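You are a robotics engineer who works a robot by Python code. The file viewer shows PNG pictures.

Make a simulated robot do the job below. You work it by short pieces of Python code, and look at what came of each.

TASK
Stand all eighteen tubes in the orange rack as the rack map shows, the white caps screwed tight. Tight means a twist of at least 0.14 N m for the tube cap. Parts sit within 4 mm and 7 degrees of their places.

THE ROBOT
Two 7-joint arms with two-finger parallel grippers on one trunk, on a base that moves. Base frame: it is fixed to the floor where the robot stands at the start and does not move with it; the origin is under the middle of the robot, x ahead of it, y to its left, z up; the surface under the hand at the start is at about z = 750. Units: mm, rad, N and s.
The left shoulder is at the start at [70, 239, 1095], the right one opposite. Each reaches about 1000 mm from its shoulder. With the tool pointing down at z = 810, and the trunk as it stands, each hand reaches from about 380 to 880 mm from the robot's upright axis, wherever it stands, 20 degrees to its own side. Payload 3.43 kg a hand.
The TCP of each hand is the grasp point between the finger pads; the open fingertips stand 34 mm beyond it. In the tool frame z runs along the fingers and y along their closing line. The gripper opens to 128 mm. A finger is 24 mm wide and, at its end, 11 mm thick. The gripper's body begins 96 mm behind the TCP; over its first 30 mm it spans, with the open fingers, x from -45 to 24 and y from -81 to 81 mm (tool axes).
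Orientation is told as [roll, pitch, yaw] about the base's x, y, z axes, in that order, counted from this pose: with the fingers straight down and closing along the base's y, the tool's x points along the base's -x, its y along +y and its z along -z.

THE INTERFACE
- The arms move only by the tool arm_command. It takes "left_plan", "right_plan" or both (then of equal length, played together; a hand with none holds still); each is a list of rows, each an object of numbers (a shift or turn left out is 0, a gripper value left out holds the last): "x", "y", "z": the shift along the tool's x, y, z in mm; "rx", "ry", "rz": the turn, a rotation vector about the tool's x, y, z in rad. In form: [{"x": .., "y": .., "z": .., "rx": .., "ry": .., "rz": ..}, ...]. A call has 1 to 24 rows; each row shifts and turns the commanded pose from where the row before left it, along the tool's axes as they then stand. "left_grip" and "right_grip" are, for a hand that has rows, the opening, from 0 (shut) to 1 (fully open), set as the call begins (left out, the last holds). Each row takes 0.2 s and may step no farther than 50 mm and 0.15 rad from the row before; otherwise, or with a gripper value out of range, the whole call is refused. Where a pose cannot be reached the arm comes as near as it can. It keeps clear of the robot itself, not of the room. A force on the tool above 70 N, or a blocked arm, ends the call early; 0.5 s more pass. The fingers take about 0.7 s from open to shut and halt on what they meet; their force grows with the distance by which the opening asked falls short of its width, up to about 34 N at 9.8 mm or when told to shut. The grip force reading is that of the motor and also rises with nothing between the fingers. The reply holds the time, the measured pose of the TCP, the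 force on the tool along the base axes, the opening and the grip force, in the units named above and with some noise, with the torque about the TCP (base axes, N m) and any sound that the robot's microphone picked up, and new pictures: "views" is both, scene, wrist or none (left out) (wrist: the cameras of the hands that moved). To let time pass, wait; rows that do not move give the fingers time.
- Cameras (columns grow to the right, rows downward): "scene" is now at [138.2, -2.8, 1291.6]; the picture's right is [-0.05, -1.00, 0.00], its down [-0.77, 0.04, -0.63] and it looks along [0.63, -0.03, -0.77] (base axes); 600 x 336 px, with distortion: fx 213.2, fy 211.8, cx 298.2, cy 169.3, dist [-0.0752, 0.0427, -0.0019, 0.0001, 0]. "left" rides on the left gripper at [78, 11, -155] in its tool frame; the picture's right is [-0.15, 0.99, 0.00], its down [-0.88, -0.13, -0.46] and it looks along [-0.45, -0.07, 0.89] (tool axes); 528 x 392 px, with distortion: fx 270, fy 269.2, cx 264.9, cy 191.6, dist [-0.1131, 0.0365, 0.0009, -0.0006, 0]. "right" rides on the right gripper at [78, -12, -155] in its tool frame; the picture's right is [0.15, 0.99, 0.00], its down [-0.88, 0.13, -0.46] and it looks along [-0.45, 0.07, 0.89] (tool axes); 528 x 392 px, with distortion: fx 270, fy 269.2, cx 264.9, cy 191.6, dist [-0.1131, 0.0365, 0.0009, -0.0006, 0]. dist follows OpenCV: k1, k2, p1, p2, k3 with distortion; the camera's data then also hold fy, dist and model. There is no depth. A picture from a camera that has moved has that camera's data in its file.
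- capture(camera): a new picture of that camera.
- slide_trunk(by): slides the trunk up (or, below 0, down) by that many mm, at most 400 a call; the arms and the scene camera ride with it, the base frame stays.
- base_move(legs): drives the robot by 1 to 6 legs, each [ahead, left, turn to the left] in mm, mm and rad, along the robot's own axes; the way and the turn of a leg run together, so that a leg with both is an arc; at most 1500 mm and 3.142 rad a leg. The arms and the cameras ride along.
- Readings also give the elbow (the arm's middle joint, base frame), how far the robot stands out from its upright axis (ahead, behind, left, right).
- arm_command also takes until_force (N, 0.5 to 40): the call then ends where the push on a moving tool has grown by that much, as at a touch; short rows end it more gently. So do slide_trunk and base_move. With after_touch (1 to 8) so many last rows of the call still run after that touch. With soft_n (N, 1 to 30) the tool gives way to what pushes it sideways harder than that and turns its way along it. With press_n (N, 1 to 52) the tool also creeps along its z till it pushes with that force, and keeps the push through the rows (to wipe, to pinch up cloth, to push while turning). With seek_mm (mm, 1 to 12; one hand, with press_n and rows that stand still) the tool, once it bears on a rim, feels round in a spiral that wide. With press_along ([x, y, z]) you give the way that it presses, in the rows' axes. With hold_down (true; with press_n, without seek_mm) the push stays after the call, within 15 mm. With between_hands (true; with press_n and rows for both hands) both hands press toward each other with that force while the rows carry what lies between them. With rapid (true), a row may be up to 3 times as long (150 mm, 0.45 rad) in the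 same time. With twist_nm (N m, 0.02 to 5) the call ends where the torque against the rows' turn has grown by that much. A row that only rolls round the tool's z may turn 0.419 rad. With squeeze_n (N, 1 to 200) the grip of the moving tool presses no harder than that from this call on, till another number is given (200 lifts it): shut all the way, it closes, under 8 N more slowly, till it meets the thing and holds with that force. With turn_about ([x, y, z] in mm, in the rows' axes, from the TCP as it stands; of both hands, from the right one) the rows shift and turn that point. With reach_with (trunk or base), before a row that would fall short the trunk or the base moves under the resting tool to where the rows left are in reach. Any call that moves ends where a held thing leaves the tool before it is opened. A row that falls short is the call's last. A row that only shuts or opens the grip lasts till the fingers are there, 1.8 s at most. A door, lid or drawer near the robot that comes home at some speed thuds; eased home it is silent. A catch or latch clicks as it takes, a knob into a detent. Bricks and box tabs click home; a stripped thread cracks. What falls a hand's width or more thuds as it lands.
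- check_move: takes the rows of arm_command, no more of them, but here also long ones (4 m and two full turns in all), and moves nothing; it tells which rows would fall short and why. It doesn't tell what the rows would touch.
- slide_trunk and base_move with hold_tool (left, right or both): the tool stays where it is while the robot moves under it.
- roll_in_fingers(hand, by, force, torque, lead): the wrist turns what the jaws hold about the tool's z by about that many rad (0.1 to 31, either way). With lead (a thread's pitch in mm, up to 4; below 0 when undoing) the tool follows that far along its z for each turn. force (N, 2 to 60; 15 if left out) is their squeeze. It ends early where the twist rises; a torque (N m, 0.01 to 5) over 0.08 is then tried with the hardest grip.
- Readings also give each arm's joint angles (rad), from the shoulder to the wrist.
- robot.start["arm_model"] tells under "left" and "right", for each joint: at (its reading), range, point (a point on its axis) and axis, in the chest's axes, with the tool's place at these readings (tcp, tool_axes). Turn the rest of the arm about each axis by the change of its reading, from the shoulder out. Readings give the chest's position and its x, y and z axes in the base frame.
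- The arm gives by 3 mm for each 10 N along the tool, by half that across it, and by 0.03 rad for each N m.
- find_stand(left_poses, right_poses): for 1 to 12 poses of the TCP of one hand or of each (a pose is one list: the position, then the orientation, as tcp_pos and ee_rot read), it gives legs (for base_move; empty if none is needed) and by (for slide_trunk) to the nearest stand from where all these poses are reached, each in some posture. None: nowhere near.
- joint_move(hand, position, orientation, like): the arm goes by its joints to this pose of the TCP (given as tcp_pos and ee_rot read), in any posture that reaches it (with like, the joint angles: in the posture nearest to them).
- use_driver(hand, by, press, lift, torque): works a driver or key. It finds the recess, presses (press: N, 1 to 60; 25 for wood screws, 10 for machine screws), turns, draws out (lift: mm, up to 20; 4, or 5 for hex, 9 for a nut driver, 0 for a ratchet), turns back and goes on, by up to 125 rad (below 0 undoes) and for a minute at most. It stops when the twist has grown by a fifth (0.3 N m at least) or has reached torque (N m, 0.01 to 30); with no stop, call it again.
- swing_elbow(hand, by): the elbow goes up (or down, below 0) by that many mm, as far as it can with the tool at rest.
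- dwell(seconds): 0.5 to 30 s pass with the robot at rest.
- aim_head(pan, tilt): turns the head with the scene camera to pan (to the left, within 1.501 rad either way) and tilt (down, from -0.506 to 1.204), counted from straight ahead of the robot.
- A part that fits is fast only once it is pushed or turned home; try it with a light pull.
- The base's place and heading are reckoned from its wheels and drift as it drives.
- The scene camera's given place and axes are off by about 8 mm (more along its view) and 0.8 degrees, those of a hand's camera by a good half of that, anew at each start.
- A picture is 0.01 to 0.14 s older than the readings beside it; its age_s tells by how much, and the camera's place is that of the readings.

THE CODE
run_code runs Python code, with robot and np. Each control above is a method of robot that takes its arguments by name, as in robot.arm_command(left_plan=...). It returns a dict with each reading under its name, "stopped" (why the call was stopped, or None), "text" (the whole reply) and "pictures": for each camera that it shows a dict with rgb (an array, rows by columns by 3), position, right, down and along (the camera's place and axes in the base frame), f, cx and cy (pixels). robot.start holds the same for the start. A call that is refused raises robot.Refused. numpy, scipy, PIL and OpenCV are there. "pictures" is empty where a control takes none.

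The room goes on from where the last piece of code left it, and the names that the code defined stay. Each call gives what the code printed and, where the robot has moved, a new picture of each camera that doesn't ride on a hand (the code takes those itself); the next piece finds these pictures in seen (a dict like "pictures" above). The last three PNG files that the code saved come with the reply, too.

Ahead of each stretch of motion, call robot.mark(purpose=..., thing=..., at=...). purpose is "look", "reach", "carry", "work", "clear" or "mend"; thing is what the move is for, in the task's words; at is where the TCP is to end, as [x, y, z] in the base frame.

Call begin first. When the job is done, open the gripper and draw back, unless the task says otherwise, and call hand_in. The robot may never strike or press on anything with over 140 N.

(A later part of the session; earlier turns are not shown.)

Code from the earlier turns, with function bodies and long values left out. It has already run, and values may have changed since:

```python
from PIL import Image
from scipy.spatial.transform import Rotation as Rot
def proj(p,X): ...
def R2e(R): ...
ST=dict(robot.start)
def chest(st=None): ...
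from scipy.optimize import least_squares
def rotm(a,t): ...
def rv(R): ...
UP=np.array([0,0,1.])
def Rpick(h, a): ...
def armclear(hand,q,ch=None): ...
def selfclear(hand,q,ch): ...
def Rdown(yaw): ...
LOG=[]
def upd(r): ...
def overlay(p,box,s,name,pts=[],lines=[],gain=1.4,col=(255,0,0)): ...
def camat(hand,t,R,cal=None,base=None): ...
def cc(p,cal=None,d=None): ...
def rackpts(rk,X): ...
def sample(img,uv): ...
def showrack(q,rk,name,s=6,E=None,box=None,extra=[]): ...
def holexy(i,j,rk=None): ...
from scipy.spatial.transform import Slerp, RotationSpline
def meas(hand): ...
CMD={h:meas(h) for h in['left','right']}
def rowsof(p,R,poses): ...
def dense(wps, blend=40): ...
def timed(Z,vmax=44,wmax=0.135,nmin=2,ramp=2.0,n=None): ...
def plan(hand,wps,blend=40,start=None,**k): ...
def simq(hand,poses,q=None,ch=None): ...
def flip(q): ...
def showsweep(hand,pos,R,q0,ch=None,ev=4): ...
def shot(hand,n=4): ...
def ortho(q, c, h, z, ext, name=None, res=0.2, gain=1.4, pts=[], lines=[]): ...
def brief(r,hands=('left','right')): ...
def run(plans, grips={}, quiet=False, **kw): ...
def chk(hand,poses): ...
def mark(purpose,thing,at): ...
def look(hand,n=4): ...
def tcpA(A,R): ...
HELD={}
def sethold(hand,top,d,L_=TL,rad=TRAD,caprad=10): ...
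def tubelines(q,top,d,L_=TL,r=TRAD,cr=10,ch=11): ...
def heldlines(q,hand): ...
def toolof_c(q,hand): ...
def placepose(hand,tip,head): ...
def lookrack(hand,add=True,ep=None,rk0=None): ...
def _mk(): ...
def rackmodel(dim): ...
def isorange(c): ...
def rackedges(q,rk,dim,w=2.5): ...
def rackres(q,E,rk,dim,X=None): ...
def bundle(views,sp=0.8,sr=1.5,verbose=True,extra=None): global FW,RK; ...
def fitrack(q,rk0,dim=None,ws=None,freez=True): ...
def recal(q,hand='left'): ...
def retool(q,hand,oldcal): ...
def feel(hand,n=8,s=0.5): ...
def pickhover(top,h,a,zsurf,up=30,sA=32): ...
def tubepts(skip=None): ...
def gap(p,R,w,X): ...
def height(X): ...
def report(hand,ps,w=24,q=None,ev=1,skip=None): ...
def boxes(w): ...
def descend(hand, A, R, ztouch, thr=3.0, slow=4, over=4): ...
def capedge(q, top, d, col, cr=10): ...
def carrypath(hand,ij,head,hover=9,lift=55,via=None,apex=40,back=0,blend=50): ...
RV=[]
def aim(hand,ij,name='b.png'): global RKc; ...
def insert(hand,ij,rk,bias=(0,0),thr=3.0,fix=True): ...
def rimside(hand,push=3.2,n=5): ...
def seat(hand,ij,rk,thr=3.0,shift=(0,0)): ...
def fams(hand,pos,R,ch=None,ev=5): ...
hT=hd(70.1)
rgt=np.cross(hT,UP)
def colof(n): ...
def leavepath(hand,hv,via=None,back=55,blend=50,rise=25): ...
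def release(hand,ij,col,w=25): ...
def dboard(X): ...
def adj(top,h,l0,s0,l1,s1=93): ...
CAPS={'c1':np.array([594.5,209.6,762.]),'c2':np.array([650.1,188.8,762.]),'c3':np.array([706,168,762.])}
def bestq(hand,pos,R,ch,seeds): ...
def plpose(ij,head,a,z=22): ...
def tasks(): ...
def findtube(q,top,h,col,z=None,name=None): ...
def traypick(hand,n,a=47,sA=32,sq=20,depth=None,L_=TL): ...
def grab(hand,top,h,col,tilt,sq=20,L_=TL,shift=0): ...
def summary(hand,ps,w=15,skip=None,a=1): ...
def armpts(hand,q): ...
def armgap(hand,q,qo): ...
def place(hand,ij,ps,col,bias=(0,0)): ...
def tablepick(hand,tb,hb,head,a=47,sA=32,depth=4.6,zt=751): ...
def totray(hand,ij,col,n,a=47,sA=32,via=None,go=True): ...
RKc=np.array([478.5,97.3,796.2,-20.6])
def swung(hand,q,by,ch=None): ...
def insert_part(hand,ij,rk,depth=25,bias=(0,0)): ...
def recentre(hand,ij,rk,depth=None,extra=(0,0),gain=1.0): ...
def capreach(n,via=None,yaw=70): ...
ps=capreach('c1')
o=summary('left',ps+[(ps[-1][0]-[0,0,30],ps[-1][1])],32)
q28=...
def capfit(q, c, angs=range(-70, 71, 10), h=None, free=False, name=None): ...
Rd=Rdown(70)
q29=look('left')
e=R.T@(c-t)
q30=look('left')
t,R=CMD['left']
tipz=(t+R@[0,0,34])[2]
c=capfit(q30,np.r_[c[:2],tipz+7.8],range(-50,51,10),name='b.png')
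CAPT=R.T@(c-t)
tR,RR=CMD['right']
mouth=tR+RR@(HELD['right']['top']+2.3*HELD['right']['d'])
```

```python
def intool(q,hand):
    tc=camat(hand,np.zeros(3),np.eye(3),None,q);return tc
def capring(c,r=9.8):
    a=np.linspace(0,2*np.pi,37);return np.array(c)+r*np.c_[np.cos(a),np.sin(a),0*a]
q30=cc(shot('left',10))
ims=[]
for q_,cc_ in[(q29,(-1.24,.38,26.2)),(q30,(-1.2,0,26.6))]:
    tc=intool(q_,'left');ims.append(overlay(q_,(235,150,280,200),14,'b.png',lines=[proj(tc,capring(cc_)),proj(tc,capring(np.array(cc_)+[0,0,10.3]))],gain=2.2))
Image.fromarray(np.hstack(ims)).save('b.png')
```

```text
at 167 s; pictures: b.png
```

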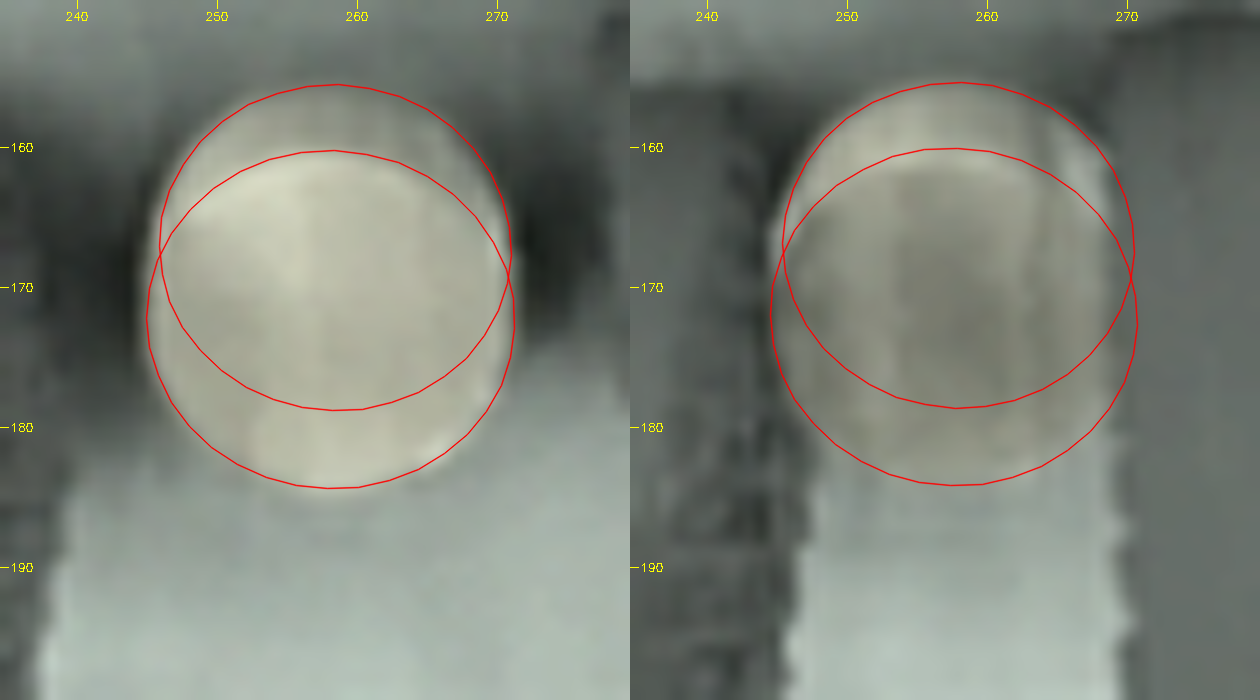

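```python
CAPT=np.array([-1.1,0,26.5])
def cappose(top,yaw): R=Rdown(yaw);return top-R@CAPT,R
t,R=CMD['left'];lift=plan('left',[(t+[0,0,60],R)],nmin=4);q1=simq('left',lift)[-1][0]
qR_=np.array(ST['right_joint angles'])
def boxpts(w):
    X=[]
    for lo,hi in boxes(w):
        g=np.stack(np.meshgrid(*[np.linspace(a,b,max(2,int((b-a)/12)+1)) for a,b in zip(lo,hi)]),-1).reshape(-1,3);X.append(g)
    return np.vstack(X)
def handgap(pa,Ra,wa,pb,Rb,wb): return gap(pa,Ra,wa,pb+boxpts(wb)@Rb.T)
for by in(0,100,150):
    q2=swung('left',q1,by);hv=cappose(mouth+[0,0,18],60)
    ps=plan('left',[(hv[0]+[40,35,15],Rdown(63)),hv],start=lift[-1])+[cappose(mouth+[0,0,2.3],y) for y in np.arange(60,-260,-10)]
    qs=simq('left',ps,q2);n=len(ps)-32
    print(by,all(k for _,k in qs),qs[n][0].round(2),qs[-1][0].round(2),'arm gap',min(armgap('left',x,qR_) for x,_ in qs[:n]).round(),'self',min(selfclear('left',x,chest()) for x,_ in qs).round())
print([np.round(handgap(*cappose(mouth+[0,0,2.3],y),20,*CMD['right'],14.5)) for y in np.arange(60,-260,-20)])
```

```text
0 True [ 0.83  0.41 -1.27  2.27  1.   -1.95  2.59] [ 1.56  0.33 -2.09  2.27  1.2  -1.19 -2.45] arm gap 12.0 self 89.0
100 True [ 1.18  0.44 -1.67  2.27  1.13 -1.6   2.79] [ 1.83  0.11 -2.42  2.27  1.19 -0.79 -2.26] arm gap 12.0 self 89.0
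150 True [ 1.38  0.4  -1.9   2.27  1.18 -1.39  2.88] [ 1.92 -0.01 -2.54  2.27  1.15 -0.62 -2.15] arm gap 12.0 self 89.0
[array([43., 12.]), array([42., 11.]), array([43., 12.]), array([37., 13.]), array([38., 12.]), array([44., 15.]), array([57., 18.]), array([50., 17.]), array([40., 13.]), array([37., 12.]), array([40., 12.]), array([44., 12.]), array([42., 12.]), array([45., 11.]), array([39., 14.]), array([42., 17.])]
at 167 s; pictures: none, as the robot has not moved
```

```python
hv=cappose(mouth+[0,0,10.3+5],58)
mark('carry','white cap',hv[0]-[0,0,12])
r=run({'left':lift},quiet=True)
r=upd(robot.swing_elbow(hand='left',by=100));CMD['left']=meas('left')
ps=plan('left',[(hv[0]+[35,30,22],Rdown(61)),(hv[0]+[0,0,10],hv[1]),hv],blend=24,vmax=35);summary('left',ps,20)
r=run({'left':ps})
def capview(name='a.png'):
    qL=look('left',8);qR=look('right',8);tL,RL=CMD['left'];tR,RR=CMD['right'];H_=HELD['right']
    rkL,E,e=fitrack(qL,RKc);rkR,E2,e2=fitrack(qR,RKc);print('rack L',rkL,len(E),round(e,2),'rack R',rkR,len(E2),round(e2,2))
    m=tR+RR@(H_['top']+2.3*H_['d']);mL=rackpts(rkL,((m-rkR[:3])@rotm([0,0,1],np.radians(rkR[3])))[None,:2])[0]+[0,0,m[2]-rkR[2]]
    ct=tL+RL@CAPT;print('cap top - mouth (via rack)',ct-mL,'direct',ct-m)
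    ctR=m+(ct-mL)
    a=overlay(qL,(225,135,295,215),8,name,lines=[proj(qL,capring(ct)),proj(qL,capring(ct-[0,0,10.3])),proj(qL,capring(mL,7.4)),proj(qL,capring(mL-[0,0,13.7],7.8)),proj(qL,capring(mL-[0,0,24.7],7.8))],gain=1.6)
    b=overlay(qR,(225,212,295,292),8,name,lines=[proj(qR,capring(ctR)),proj(qR,capring(ctR-[0,0,10.3])),proj(qR,capring(m,7.4))],gain=1.3)
    a0=overlay(qL,(225,135,295,215),8,name,gain=1.6);b0=overlay(qR,(225,212,295,292),8,name,gain=1.3)
    Image.fromarray(np.vstack([np.hstack([a,b]),np.hstack([a0,b0])])).save(name);return qL,qR,ct,mL
qL,qR,ct,mL=capview();overlay(qL,(0,0,528,392),2,'b.png')
```

```text
8 rows; min fingZ 60@1 bodyZ 190@1 body-tube 128@1 fing-tube 24@7 tipZ 999@1 held-tube 999@1 board 290@7 self 120@7 other 8@7 IK True [ 1.2   0.44 -1.66  2.29  1.16 -1.61  2.76]
t 172.4 stopped=None
 left pos [459.4, 103.0, 912.9] rot [0.002, -0.001, 1.011] F [1.0, -0.2, 0.5] T [-0.03, 0.02, -0.02] w 19.1 g 27.9 q [ 1.22  0.43 -1.66  2.31  1.17 -1.62  2.79] el [ 495.  438. 1145.]  chest z 1291.8 left joints allow a turn about the tool's z of: [6.283, -0.349]
  err left [-2.39 -0.34  0.91] [ 1.91  1.16 -1.29]
rack L [479.8   97.64 795.92 -20.63] 104 0.18 rack R [478.3   97.67 796.44 -20.22] 142 0.19
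cap top - mouth (via rack) [-4.09  0.78 16.42] direct [-2.55  0.87 15.9 ]
at 172 s; pictures: scene, a.png, b.png
```

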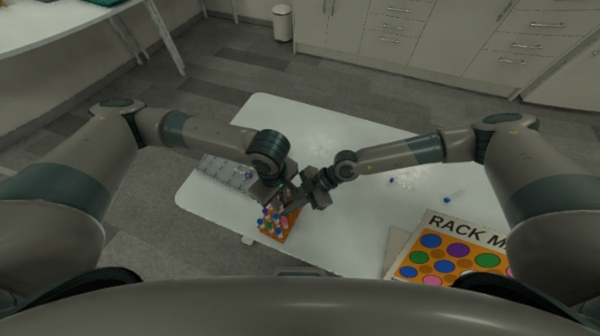

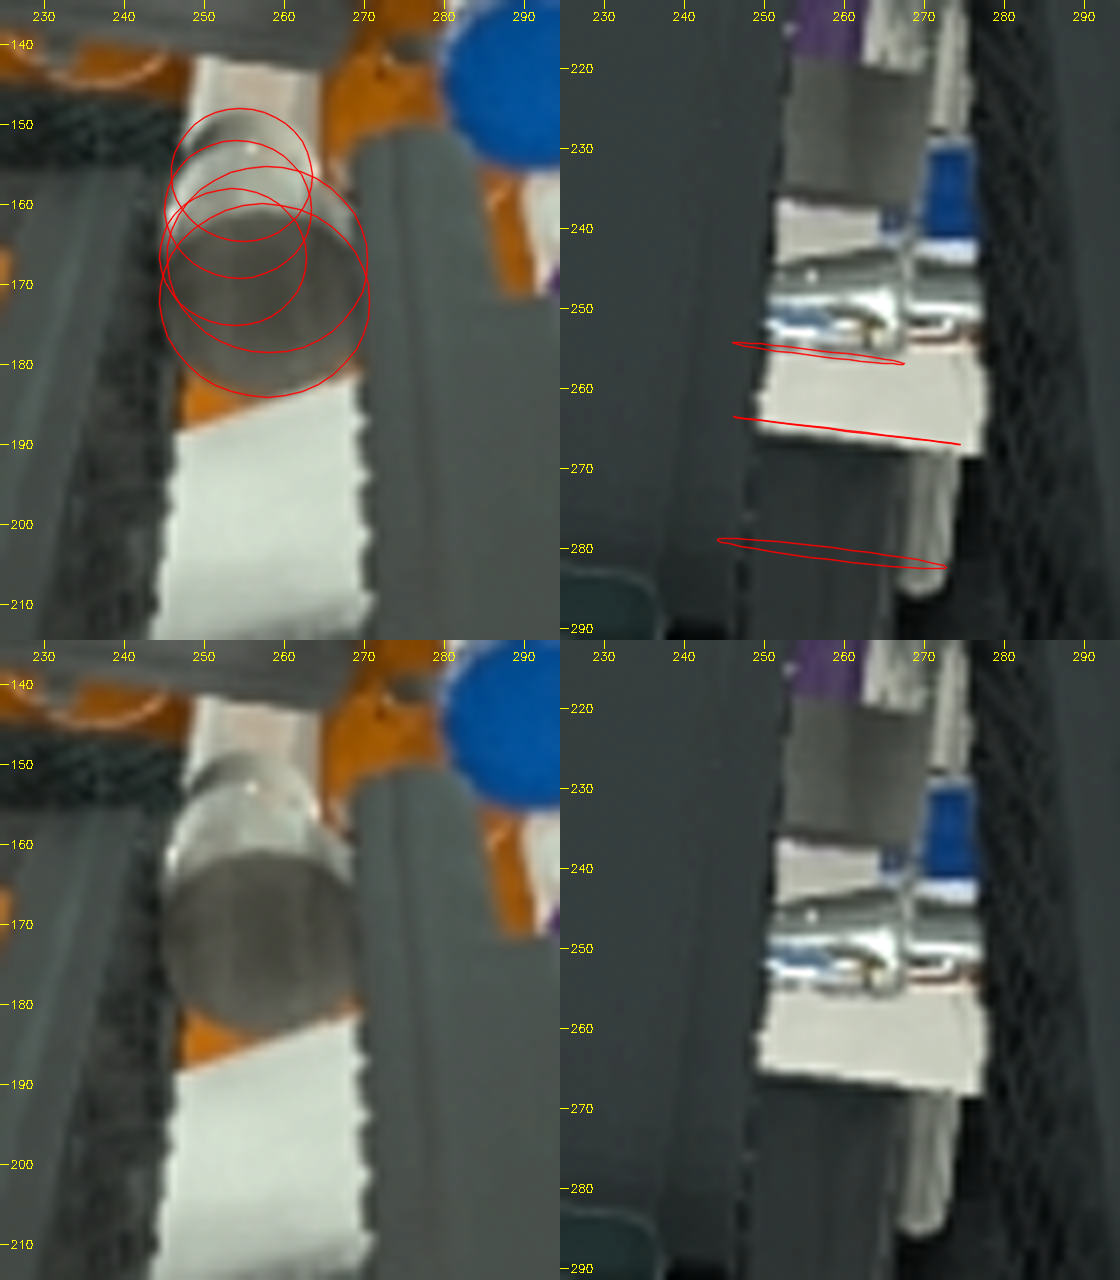

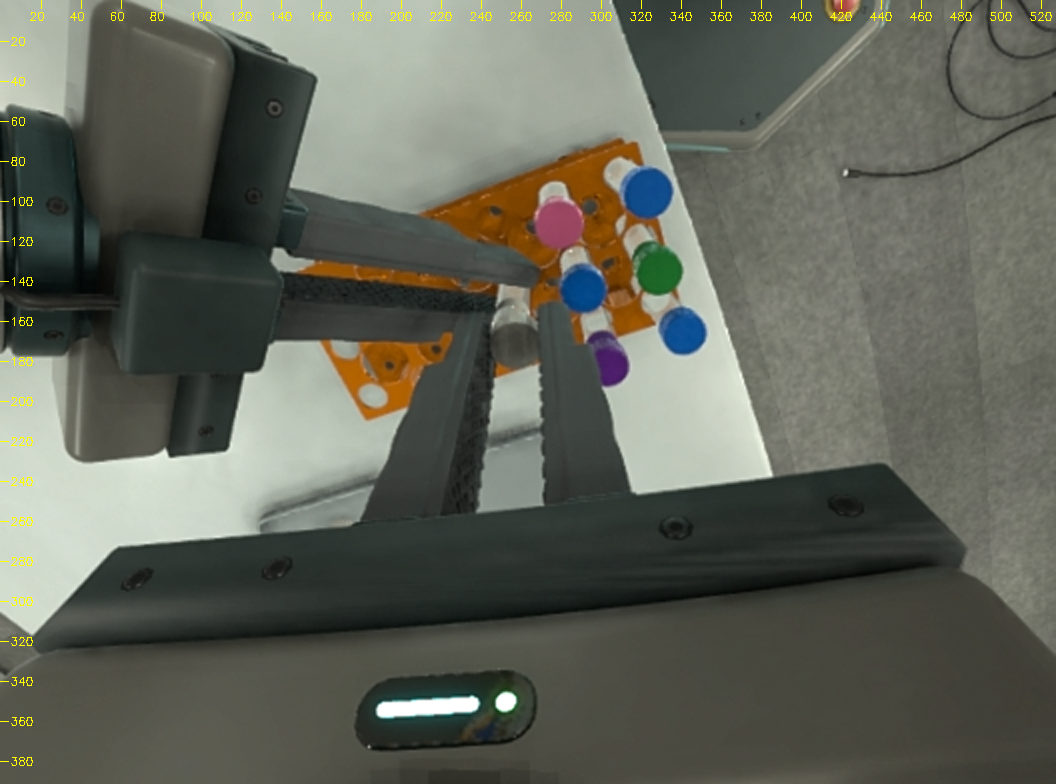

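```python
t,R=CMD['left'];sh=np.array([3.8,-1.1,0])
r=run({'left':[(t+sh*f-[0,0,z],R) for f,z in[(.5,1.5),(1,3.5),(1,5.2)]]})
qL,qR,ct,mL=capview()
```

```text
t 173.3 stopped=None
 left pos [463.4, 103.0, 908.4] rot [0.002, -0.001, 1.011] F [-0.1, -0.3, -0.5] T [0.02, -0.03, -0.02] w 19.1 g 27.1 q [ 1.21  0.43 -1.66  2.29  1.16 -1.61  2.77] el [ 496.  436. 1145.]  chest z 1291.8 left joints allow a turn about the tool's z of: [6.109, -0.349]
  err left [0.61 2.1  0.79] [ 2.06 -0.35  4.92]
rack L [480.46  98.96 795.05 -20.65] 109 0.19 rack R [478.22  97.73 796.42 -20.19] 147 0.17
cap top - mouth (via rack) [ 0.18  0.7  11.23] direct [2.46 2.07 9.85]
at 173 s; pictures: scene, a.png
```

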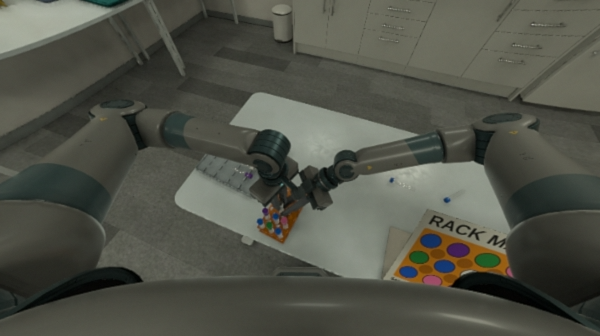

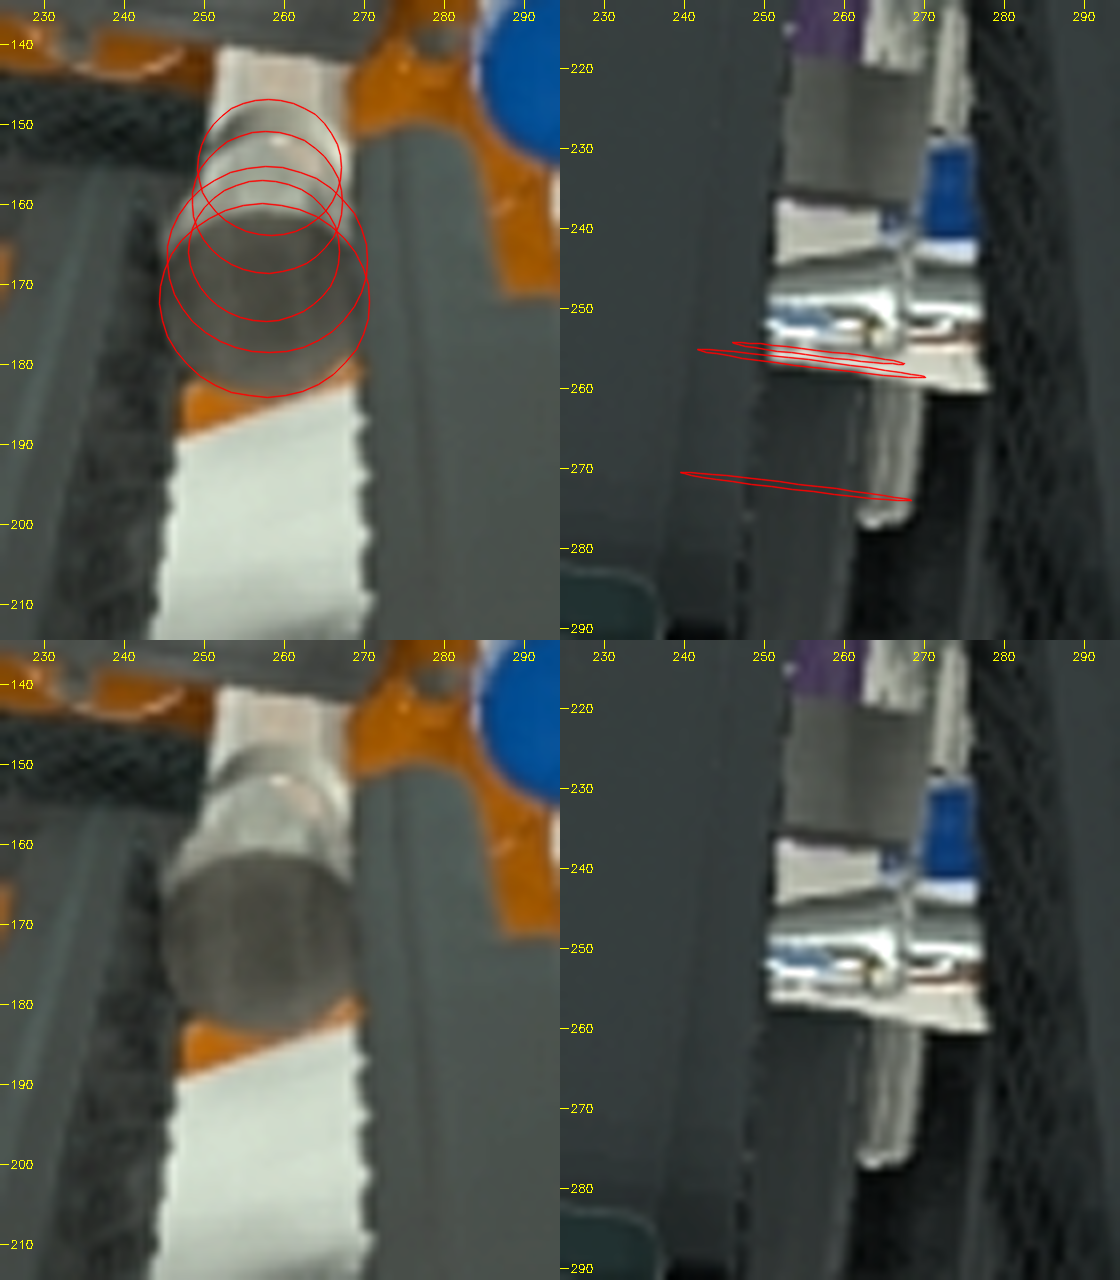

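```python
t,R=CMD['left'];sh=np.array([-.6,0,0]);z0=meas('left')[0][2]
r=run({'left':[(t+sh-[0,0,z],R) for z in np.arange(1,14.1,1.0)]},until_force=3)
print('went down',z0-meas('left')[0][2],r['right_contact_force'])
qL,qR,ct,mL=capview()
```

```text
t 176.0 stopped=stopped in row 11 (left hand): the force on the tool changed by as much as was asked; the commanded pose now lies on the row's line, as far along as the tool got
 left pos [464.4, 102.0, 900.0] rot [0.004, -0.001, 1.011] F [-0.4, -0.4, -0.2] T [0.05, -0.02, -0.02] w 19.1 g 27.5 q [ 1.2   0.43 -1.67  2.28  1.14 -1.6   2.77] el [ 490.  438. 1142.]  chest z 1290.6 left joints allow a turn about the tool's z of: [6.283, -0.349] stopped in row 11 (left hand): the force on the tool changed by as much as was asked; the commanded pose now lies on the row's line, as far along as the tool got
  err left [0. 0. 0.] [0. 0. 0.]
went down 8.399999999999977 [-0.5, -0.3, 0.4]
rack L [479.93  97.39 794.54 -20.62] 111 0.18 rack R [479.43  97.17 794.28 -20.18] 146 0.2
cap top - mouth (via rack) [-0.26  0.75  3.35] direct [0.27 1.08 3.61]
at 176 s; pictures: scene, a.png
```

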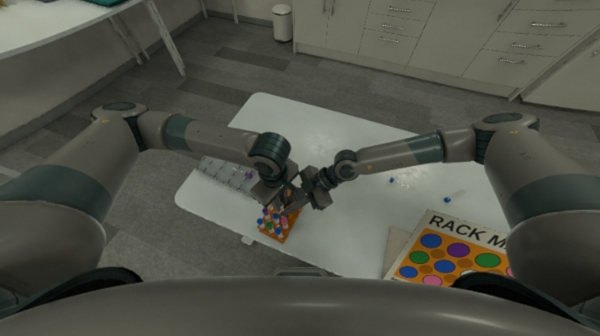

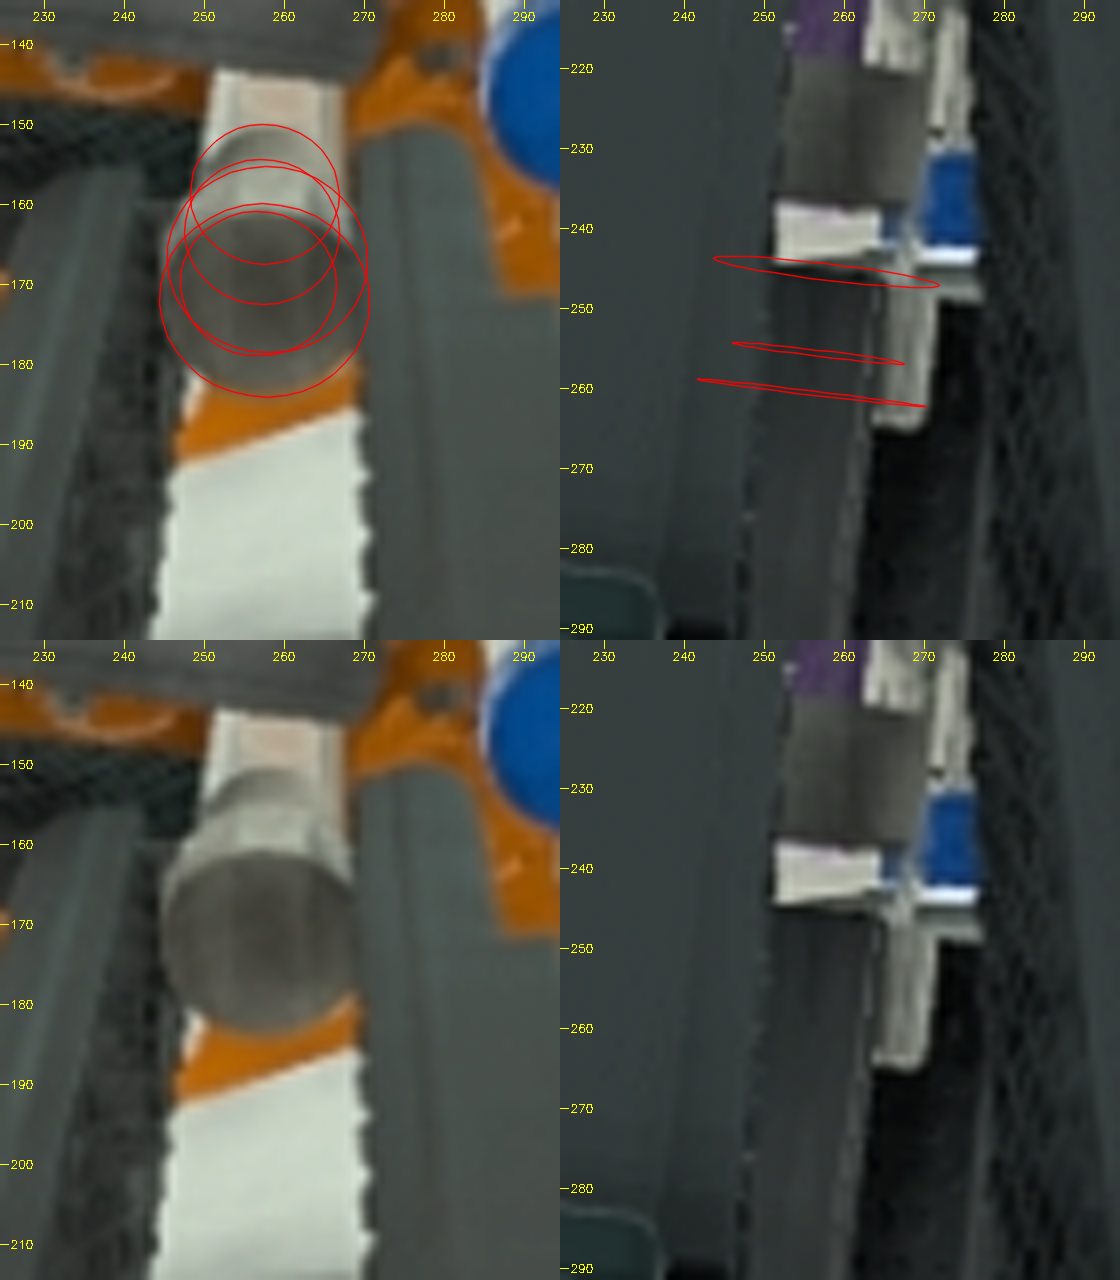

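```python
def screw(hand,steps,twist=0.18,press=4,**k):
    y0=ST[hand+'_joint angles'][6];R0_=meas(hand)[1];z0=meas(hand)[0][2]
    r=upd(robot.arm_command(**{hand+'_plan':[{'rz':float(s)} for s in steps]},press_n=press,twist_nm=twist,**k));LOG.append({x:y for x,y in r.items() if x!='pictures'})
    brief(r);CMD[hand]=meas(hand)
    a=rv(R0_.T@meas(hand)[1])[2];print('turned',round(a%(2*np.pi),2),'of',round(sum(steps),2),'dz',round(meas(hand)[0][2]-z0,1));return r
mark('work','white cap',CMD['left'][0]-[0,0,3])
r=screw('left',[.2,.35]+[.4]*8+[.25,.18]+[.12]*12)
```

```text
t 182.1 stopped=None
 left pos [464.1, 102.1, 894.5] rot [0.008, -0.002, 1.669] F [-2.9, -0.8, 3.3] T [0.01, 0.06, 0.0] w 19.2 g 27.6 q [ 1.8   0.14 -2.38  2.28  1.21 -0.84 -2.54] el [ 553.  330. 1368.]
 right pos [475.0, 79.6, 836.2] rot [-0.001, -0.824, 2.01] F [1.9, 1.3, -3.8] T [-0.15, 0.04, -0.11] w 14.4 g 24.2 q [ 1.18  0.55 -1.95  1.96 -1.6   0.46  2.44] el [ 555. -388. 1136.]  chest z 1290.6 left joints allow a turn about the tool's z of: [0.524, -6.109]
turned 5.63 of 5.62 dz -5.5
at 182 s; pictures: scene
```

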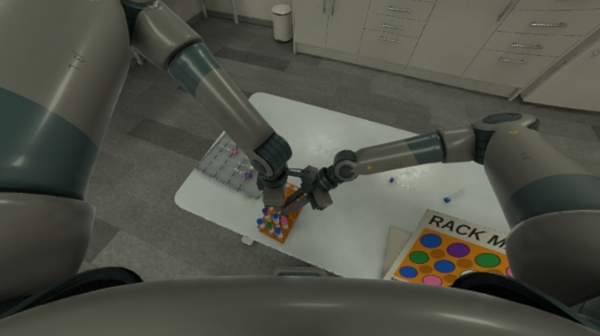

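```python
qL,qR,ct,mL=capview()
```

```text
rack L [480.91  99.03 795.15 -20.59] 130 0.16 rack R [478.07  98.19 795.86 -20.34] 145 0.16
cap top - mouth (via rack) [-0.74  0.69  0.82] direct [2.12 1.6  0.11]
at 182 s; pictures: a.png
```

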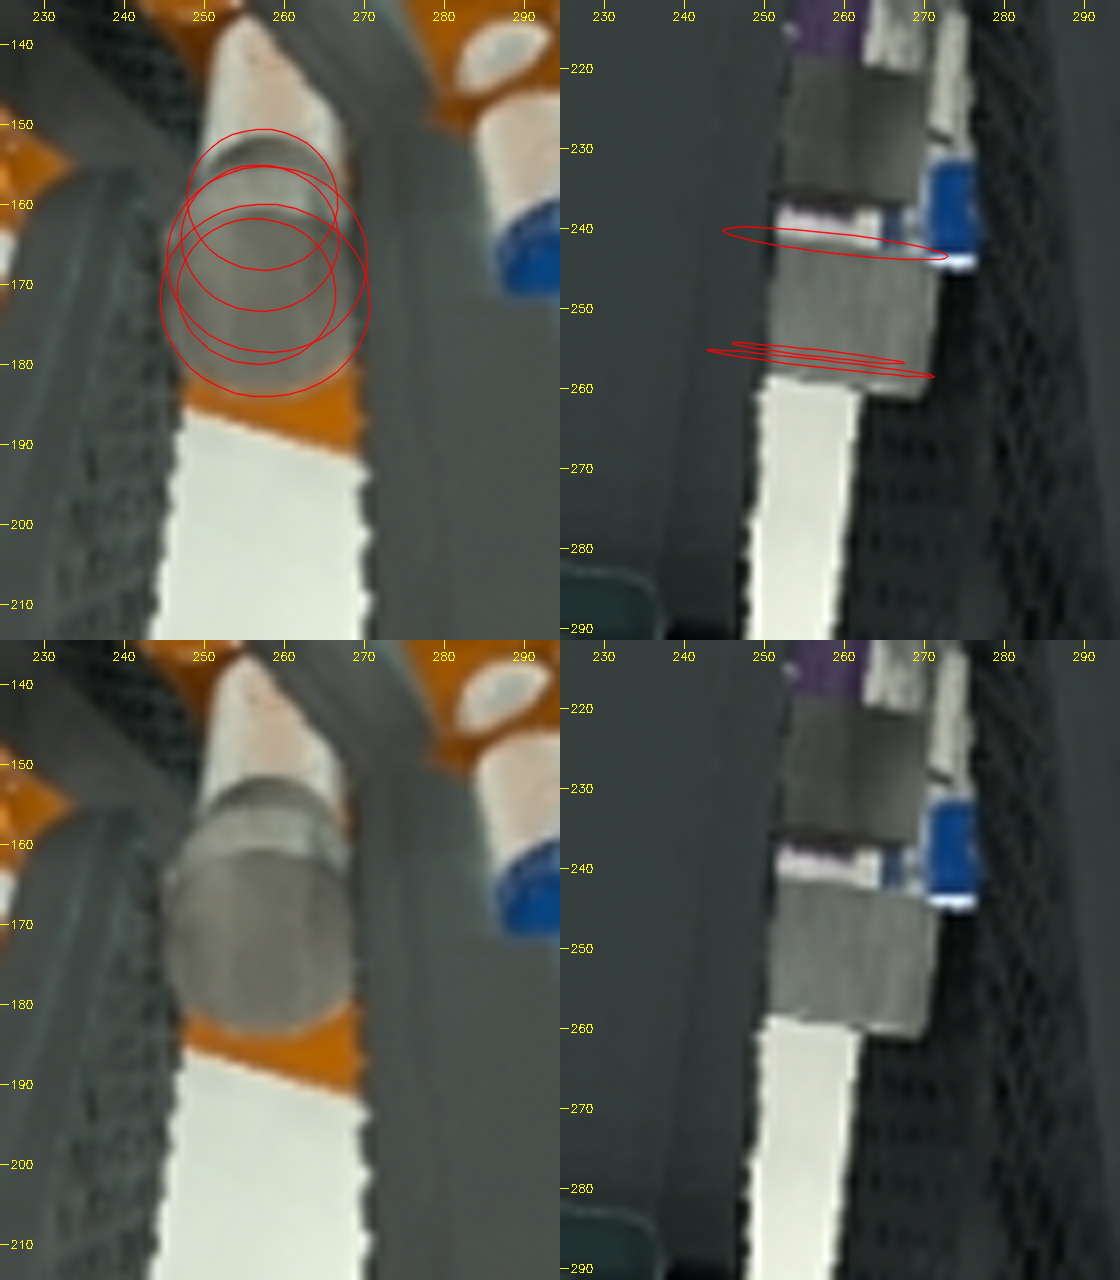

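```python
r=screw('left',[.08]*6,twist=0.17)
```

```text
t 183.8 stopped=None
 left pos [464.0, 102.3, 894.0] rot [0.004, 0.0, 1.193] F [-1.1, -1.7, 4.1] T [-0.08, 0.01, 0.12] w 19.2 g 28.0 q [ 1.86  0.07 -2.45  2.28  1.19 -0.74 -2.96] el [ 552.  302. 1391.]
 right pos [474.8, 79.8, 835.9] rot [-0.001, -0.824, 2.008] F [1.2, 1.7, -3.9] T [-0.16, -0.01, -0.15] w 14.4 g 24.3 q [ 1.18  0.55 -1.95  1.96 -1.61  0.46  2.44] el [ 555. -388. 1136.]  chest z 1290.6 left joints allow a turn about the tool's z of: [0.175, -6.283]
turned 0.48 of 0.48 dz -0.5
at 184 s; pictures: scene
```

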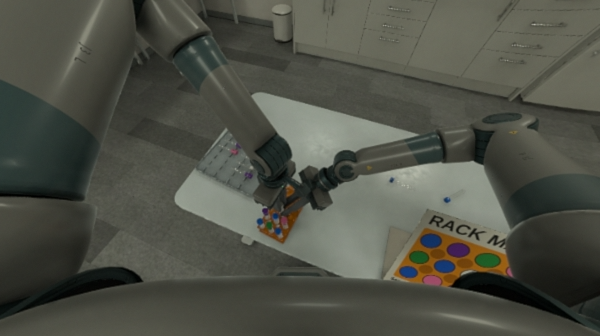

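```python
def regrip(hand,back,w=27,up=1.8,sq=30):
    n=int(np.ceil(back/0.41))
    r=upd(robot.arm_command(**{hand+'_plan':[{'z':-up},{}],hand+'_grip':w/128}))
    assert r[hand+'_gripper_width']>w-2,r['text']
    r=upd(robot.arm_command(**{hand+'_plan':[{'rz':-back/n}]*n}))
    r=upd(robot.arm_command(**{hand+'_plan':[{}]*3,hand+'_grip':0},squeeze_n=sq));brief(r);CMD[hand]=meas(hand)
regrip('left',2.2)
r=screw('left',[.15,.12]+[.07]*14,twist=0.19,press=3)
```

```text
t 187.0 stopped=None
 left pos [463.9, 102.5, 895.3] rot [0.001, -0.002, -2.889] F [-0.1, -1.2, 0.8] T [-0.03, -0.04, -0.06] w 18.8 g 30.2 q [ 1.52  0.34 -2.05  2.28  1.2  -1.24 -0.98] el [ 535.  409. 1258.]
 right pos [472.6, 79.8, 835.6] rot [-0.004, -0.825, 2.013] F [-0.5, 1.0, -0.8] T [-0.07, 0.0, 0.01] w 14.4 g 23.9 q [ 1.19  0.55 -1.95  1.97 -1.6   0.46  2.44] el [ 556. -388. 1134.]  chest z 1288.5 left joints allow a turn about the tool's z of: [2.269, -4.363]
t 188.2 stopped=stopped in row 3 (left hand): the torque grew by the amount asked; the commanded pose is now the measured one
 left pos [464.4, 102.3, 895.1] rot [0.002, -0.001, 3.138] F [0.8, 1.1, 0.2] T [0.01, -0.03, 0.0] w 18.8 g 29.8 q [ 1.55  0.33 -2.08  2.28  1.2  -1.2  -1.23] el [ 538.  406. 1265.]
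 right pos [473.1, 79.5, 835.5] rot [-0.003, -0.827, 2.008] F [0.6, -0.6, -0.4] T [0.01, -0.02, 0.02] w 14.4 g 23.8 q [ 1.18  0.55 -1.95  1.97 -1.61  0.46  2.44] el [ 554. -389. 1134.]  chest z 1288.5 left joints allow a turn about the tool's z of: [2.094, -4.538] stopped in row 3 (left hand): the torque grew by the amount asked; the commanded pose is now the measured one
turned 0.26 of 1.25 dz -0.2
at 188 s; pictures: scene
```

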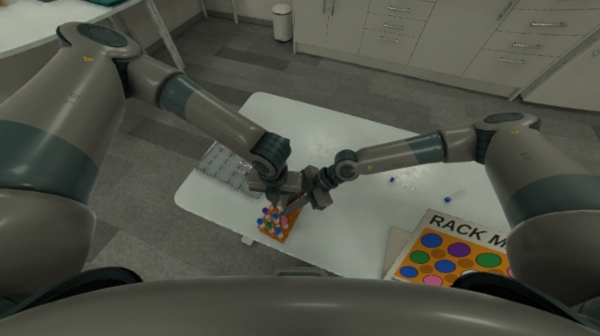

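```python
def twistread(n=4):
    A=[]
    for k in range(n):
        r=upd(robot.dwell(seconds=0.5));FL=np.array(r['left_mean force']);TL_=np.array(r['left_wrist_torque']);TR_=np.array(r['right_wrist_torque'])
        rr=(meas('left')[0]-[0,0,31]-meas('right')[0])/1000
        A.append([TL_[2],-(TR_[2]-np.cross(rr,-FL)[2])])
    A=np.array(A);print('twist L,R',A.mean(0).round(3),A.T.round(2).tolist());return A.mean()
r=upd(robot.arm_command(left_plan=[{'rz':.03},{'rz':.03},{}]));brief(r)
tw=twistread(3)
```

```text
t 189.0 stopped=None
 left pos [464.0, 101.8, 893.7] rot [0.002, -0.002, 3.094] F [0.7, 1.0, 0.1] T [0.01, -0.01, 0.26] w 18.8 g 29.4 q [ 1.56  0.33 -2.08  2.28  1.2  -1.2  -1.27] el [ 536.  405. 1264.]
 right pos [473.7, 78.9, 835.1] rot [0.0, -0.827, 1.999] F [-0.5, -1.1, -0.9] T [0.0, -0.01, -0.23] w 14.4 g 24.7 q [ 1.18  0.55 -1.95  1.97 -1.62  0.46  2.46] el [ 554. -389. 1134.]  chest z 1288.4 left joints allow a turn about the tool's z of: [1.92, -4.712]
twist L,R [0.21 0.25] [[0.22, 0.19, 0.21], [0.24, 0.25, 0.25]]
at 190 s; pictures: scene
```

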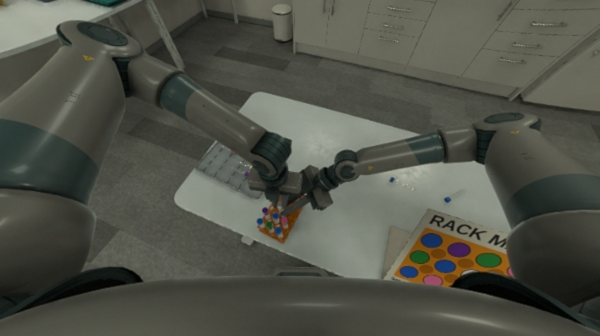

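```python
def rightaway(waitp=(575,-60,935),f=0.45):
    t,R=meas('right');CMD['right']=(t,R);HELD['right']=None
    Rw=Slerp([0,1],Rot.from_matrix([R,Rpick(hT,47)]))([f]).as_matrix()[0]
    ps=plan('right',[(t-70*R[:,2],R),(np.array(waitp,float),Rw)],blend=40);o=summary('right',ps,25);return ps,o
psR,o=rightaway()
print([np.round(handgap(*p_,25,*meas('left'),20)) for p_ in psR[::2]])
```

```text
13 rows; min fingZ 34@1 bodyZ 133@1 body-tube 137@1 fing-tube 24@1 tipZ 999@1 held-tube 999@1 board 76@1 self 211@1 other 3@1 IK True [ 1.47  0.84 -1.91  2.12 -1.61  0.74  1.37]
[array([39., 10.]), array([52., 26.]), array([50., 47.]), array([59., 71.]), array([77., 93.]), array([ 98., 105.]), array([106., 113.])]
at 190 s; pictures: none, as the robot has not moved
```

```python
def finishwhite(ij,psR):
    mark('clear','white-capped tube',psR[-1][0])
    t,R=CMD['right'];r=run({'right':[(t,R)]*2},{'right':25},quiet=True);assert r['right_gripper_width']>22
    r=run({'right':psR},quiet=True)
    qL=look('left');t,R=CMD['left'];rk,E,e=fitrack(qL,RKc);top=t+R@CAPT;hx=holexy(*ij,rk);print('cap top - hole',top-hx,len(E),round(e,2))
    yaw=np.degrees(R2e(R)[2]);tgt=rk[3]+180*np.round((yaw-rk[3])/180);dy=np.clip(tgt-yaw,-90,90);print('yaw',yaw,'->',tgt)
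    togo=top[2]-hx[2]-(100-43.1-1.3);n=max(3,int(np.ceil(abs(np.radians(dy))/0.14)))
    zs=list(np.linspace(0,2,n+1)[1:]) if n>3 else [2,4,6]
    ys=list(np.linspace(0,dy,n+1)[1:]);z=zs[-1]
    while z<togo-4:z=min(z+4,togo-3.5);zs.append(z)
    zs+=list(np.arange(z+1.2,togo+6,1.2));ys+=[dy]*(len(zs)-len(ys))
    sh=np.r_[(hx-top)[:2],0];sh*=0.6 if np.linalg.norm(sh)<3 else 0
    ps=[]
    for k,(z,y) in enumerate(zip(zs,ys)):
        Rk=rotm(UP,np.radians(y))@R;ps.append((top+sh*min(1,(k+1)/3)-[0,0,z]-Rk@CAPT,Rk))
    mark('carry','white-capped tube',t-[0,0,togo])
    r=run({'left':ps},until_force=3,quiet=True)
    qL=look('left');t,R=CMD['left'];rk,E,e=fitrack(qL,RKc);top=t+R@CAPT;print('cap top - hole',top-holexy(*ij,rk),len(E),round(e,2))
    showrack(qL,rk,'b.png',3,box=(120,30,420,280));return rk
rk=finishwhite((2,1),psR)
```

```text
cap top - hole [ 1.48 -0.77 72.24] 176 0.16
yaw 176.60066930832224 -> 159.39197010831884
t 197.9 stopped=stopped in row 12 (left hand): the force on the tool changed by as much as was asked; the commanded pose now lies on the row's line, as far along as the tool got
 left pos [464.1, 102.5, 876.3] rot [-0.004, 0.001, 2.782] F [0.2, 0.1, -0.7] T [0.02, -0.02, -0.02] w 18.8 g 30.4 q [ 1.54  0.3  -2.15  2.25  1.15 -1.14 -1.55] el [ 542.  393. 1268.]  chest z 1296.2 left joints allow a turn about the tool's z of: [1.745, -5.061] stopped in row 12 (left hand): the force on the tool changed by as much as was asked; the commanded pose now lies on the row's line, as far along as the tool got
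cap top - hole [ 0.62 -0.99 54.47] 182 0.18
at 198 s; pictures: scene, b.png
```

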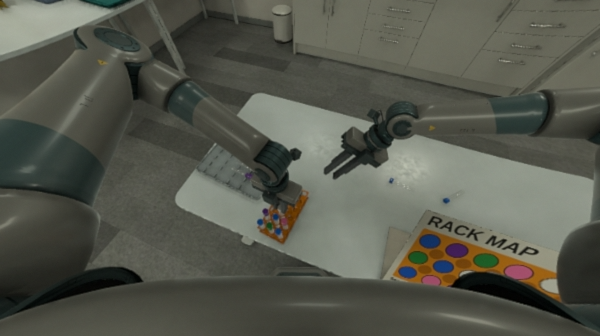

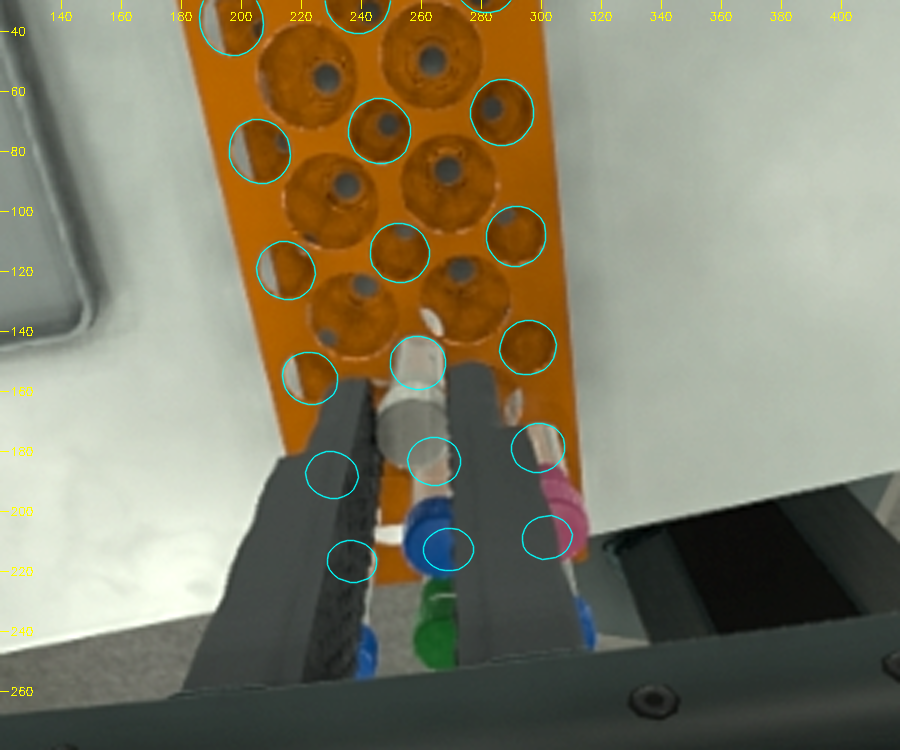

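```python
RKc=np.r_[(RKc[:2]+rk[:2])/2,796,rk[3]]
if totray('left',(2,1),'white','g3'):
    q=traypick('left','g3',depth=5.0)
    if q is not None:
        ps=carrypath('left',(2,2),-155,apex=45);summary('left',ps)
```

```text
18 rows; min fingZ -18@17 bodyZ 54@17 body-tube 156@5 fing-tube 30@1 tipZ 999@1 held-tube 999@1 board 283@1 self 169@1 other 94@1 IK True [ 1.32  0.19 -2.18  1.07  0.99 -1.34 -0.78]
every row is in reach
label far edge 26.9 centre -2.8 width 16.0 ds -1.6
t 205.2 stopped=stopped in row 11 (left hand): the force on the tool changed by as much as was asked; the commanded pose now lies on the row's line, as far along as the tool got
 left pos [793.3, 330.1, 787.0] rot [0.004, 0.752, -1.911] F [0.6, 0.6, 0.7] T [0.11, 0.01, -0.01] w 24.5 g 0.0 q [ 1.33  0.2  -2.18  1.11  0.98 -1.35 -0.76] el [ 535.  354. 1176.]  chest z 1294.7 left joints allow a turn about the tool's z of: [2.269, -4.887] stopped in row 11 (left hand): the force on the tool changed by as much as was asked; the commanded pose now lies on the row's line, as far along as the tool got
  err left [0. 0. 0.] [0. 0. 0.]
A [798.41 344.13 754.42]
label far edge 30.8 centre 0.1 width 15.2 ds 2.1
A cam [798.33 344.24 753.68] off -0.91
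width 14.7 19.5 [-0.5, 0.2, 0.5]
ds -1.0
{'top': array([-30.4 ,   0.  ,   9.08]), 'd': array([0.73, 0.  , 0.69]), 'L': 100, 'r': 7.4, 'cr': 10, 'tip': array([42.22,  0.  , 77.83]), 'a': np.float64(46.56861862429724)} sA 30.962677043005932 depth 4.999912895820254
16 rows; min fingZ 24@1 bodyZ 97@1 body-tube 150@15 fing-tube 21@15 tipZ 9@15 held-tube 16@15 board 381@15 self 286@15 other 143@15 IK True [ 1.25  0.55 -1.77  1.65  2.09 -1.39 -1.86]
at 206 s; pictures: scene, a.png
```

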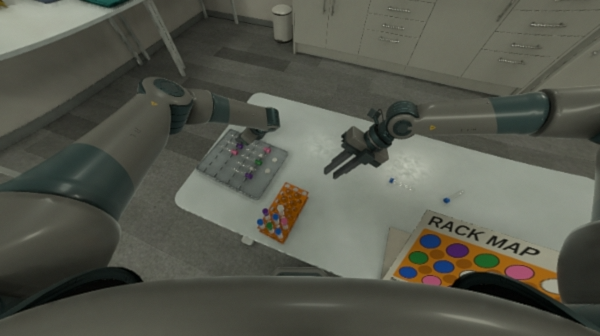

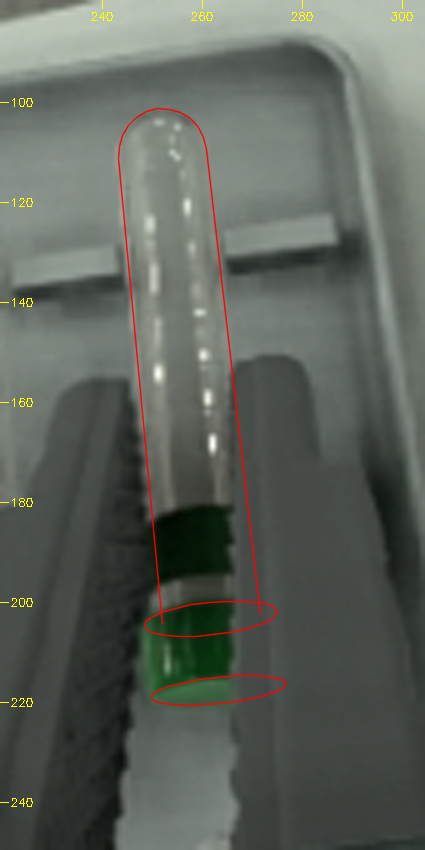

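```python
def place(hand,ij,ps,col,bias=(0,0)):
    mark('carry',col+'-capped tube',ps[-1][0]-[0,0,52])
    r=run({hand:ps},quiet=True)
    if r['stopped']:return False
    q,rk=aim(hand,ij,'b.png');p=RV[-1]
    t,R=CMD[hand];H_=HELD[hand];tip=t+R@H_['tip']
    if len(p['E'])<60 or np.linalg.norm((tip-holexy(*ij,rk))[:2])>5.5 or abs(rk[2]-796)>3 or r[hand+'_gripper_width']<13:print('CHECK');return False
    ds=capedge(q,t+R@H_['top'],R@H_['d'],col);print('slip',round(ds,1))
    if hand=='right':
        bc=armclear(hand,simq(hand,[(t-[0,0,52],R)])[0][0],chest())[0];print('board',round(bc))
        if bc<30:return False
    r=insert(hand,ij,rk,bias)
    q,rk=aim(hand,ij,'c.png');t,R=CMD[hand];tip=t+R@H_['tip'];dep=rk[2]-tip[2]
    if r['stopped'] and 3<dep<9 and np.linalg.norm((tip-holexy(*ij,rk))[:2])>0.6:
        print('caught on the rim; recentring');mark('mend',col+'-capped tube',t-[0,0,37]);r=recentre(hand,ij,rk)
        q,rk=aim(hand,ij,'c.png');t,R=CMD[hand];dep=rk[2]-(t+R@H_['tip'])[2]
    print('SEATED' if dep>41 and r['stopped'] else 'NOT SEATED',round(dep,1));return dep>41 and bool(r['stopped'])
ok=place('left',(2,2),ps,'green')
```

```text
err left [-3.67  3.95  4.13] [-5.3  3.3 -3.1]
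rack [477.65  95.63 794.68 -20.78] d [-0.96 -2.31 -1.32 -0.15] 229 0.13 | axis-hole [-0.99  5.81] tip above 10.9 lean mrad [-2.64 -5.45]
CHECK
at 211 s; pictures: scene, b.png
```

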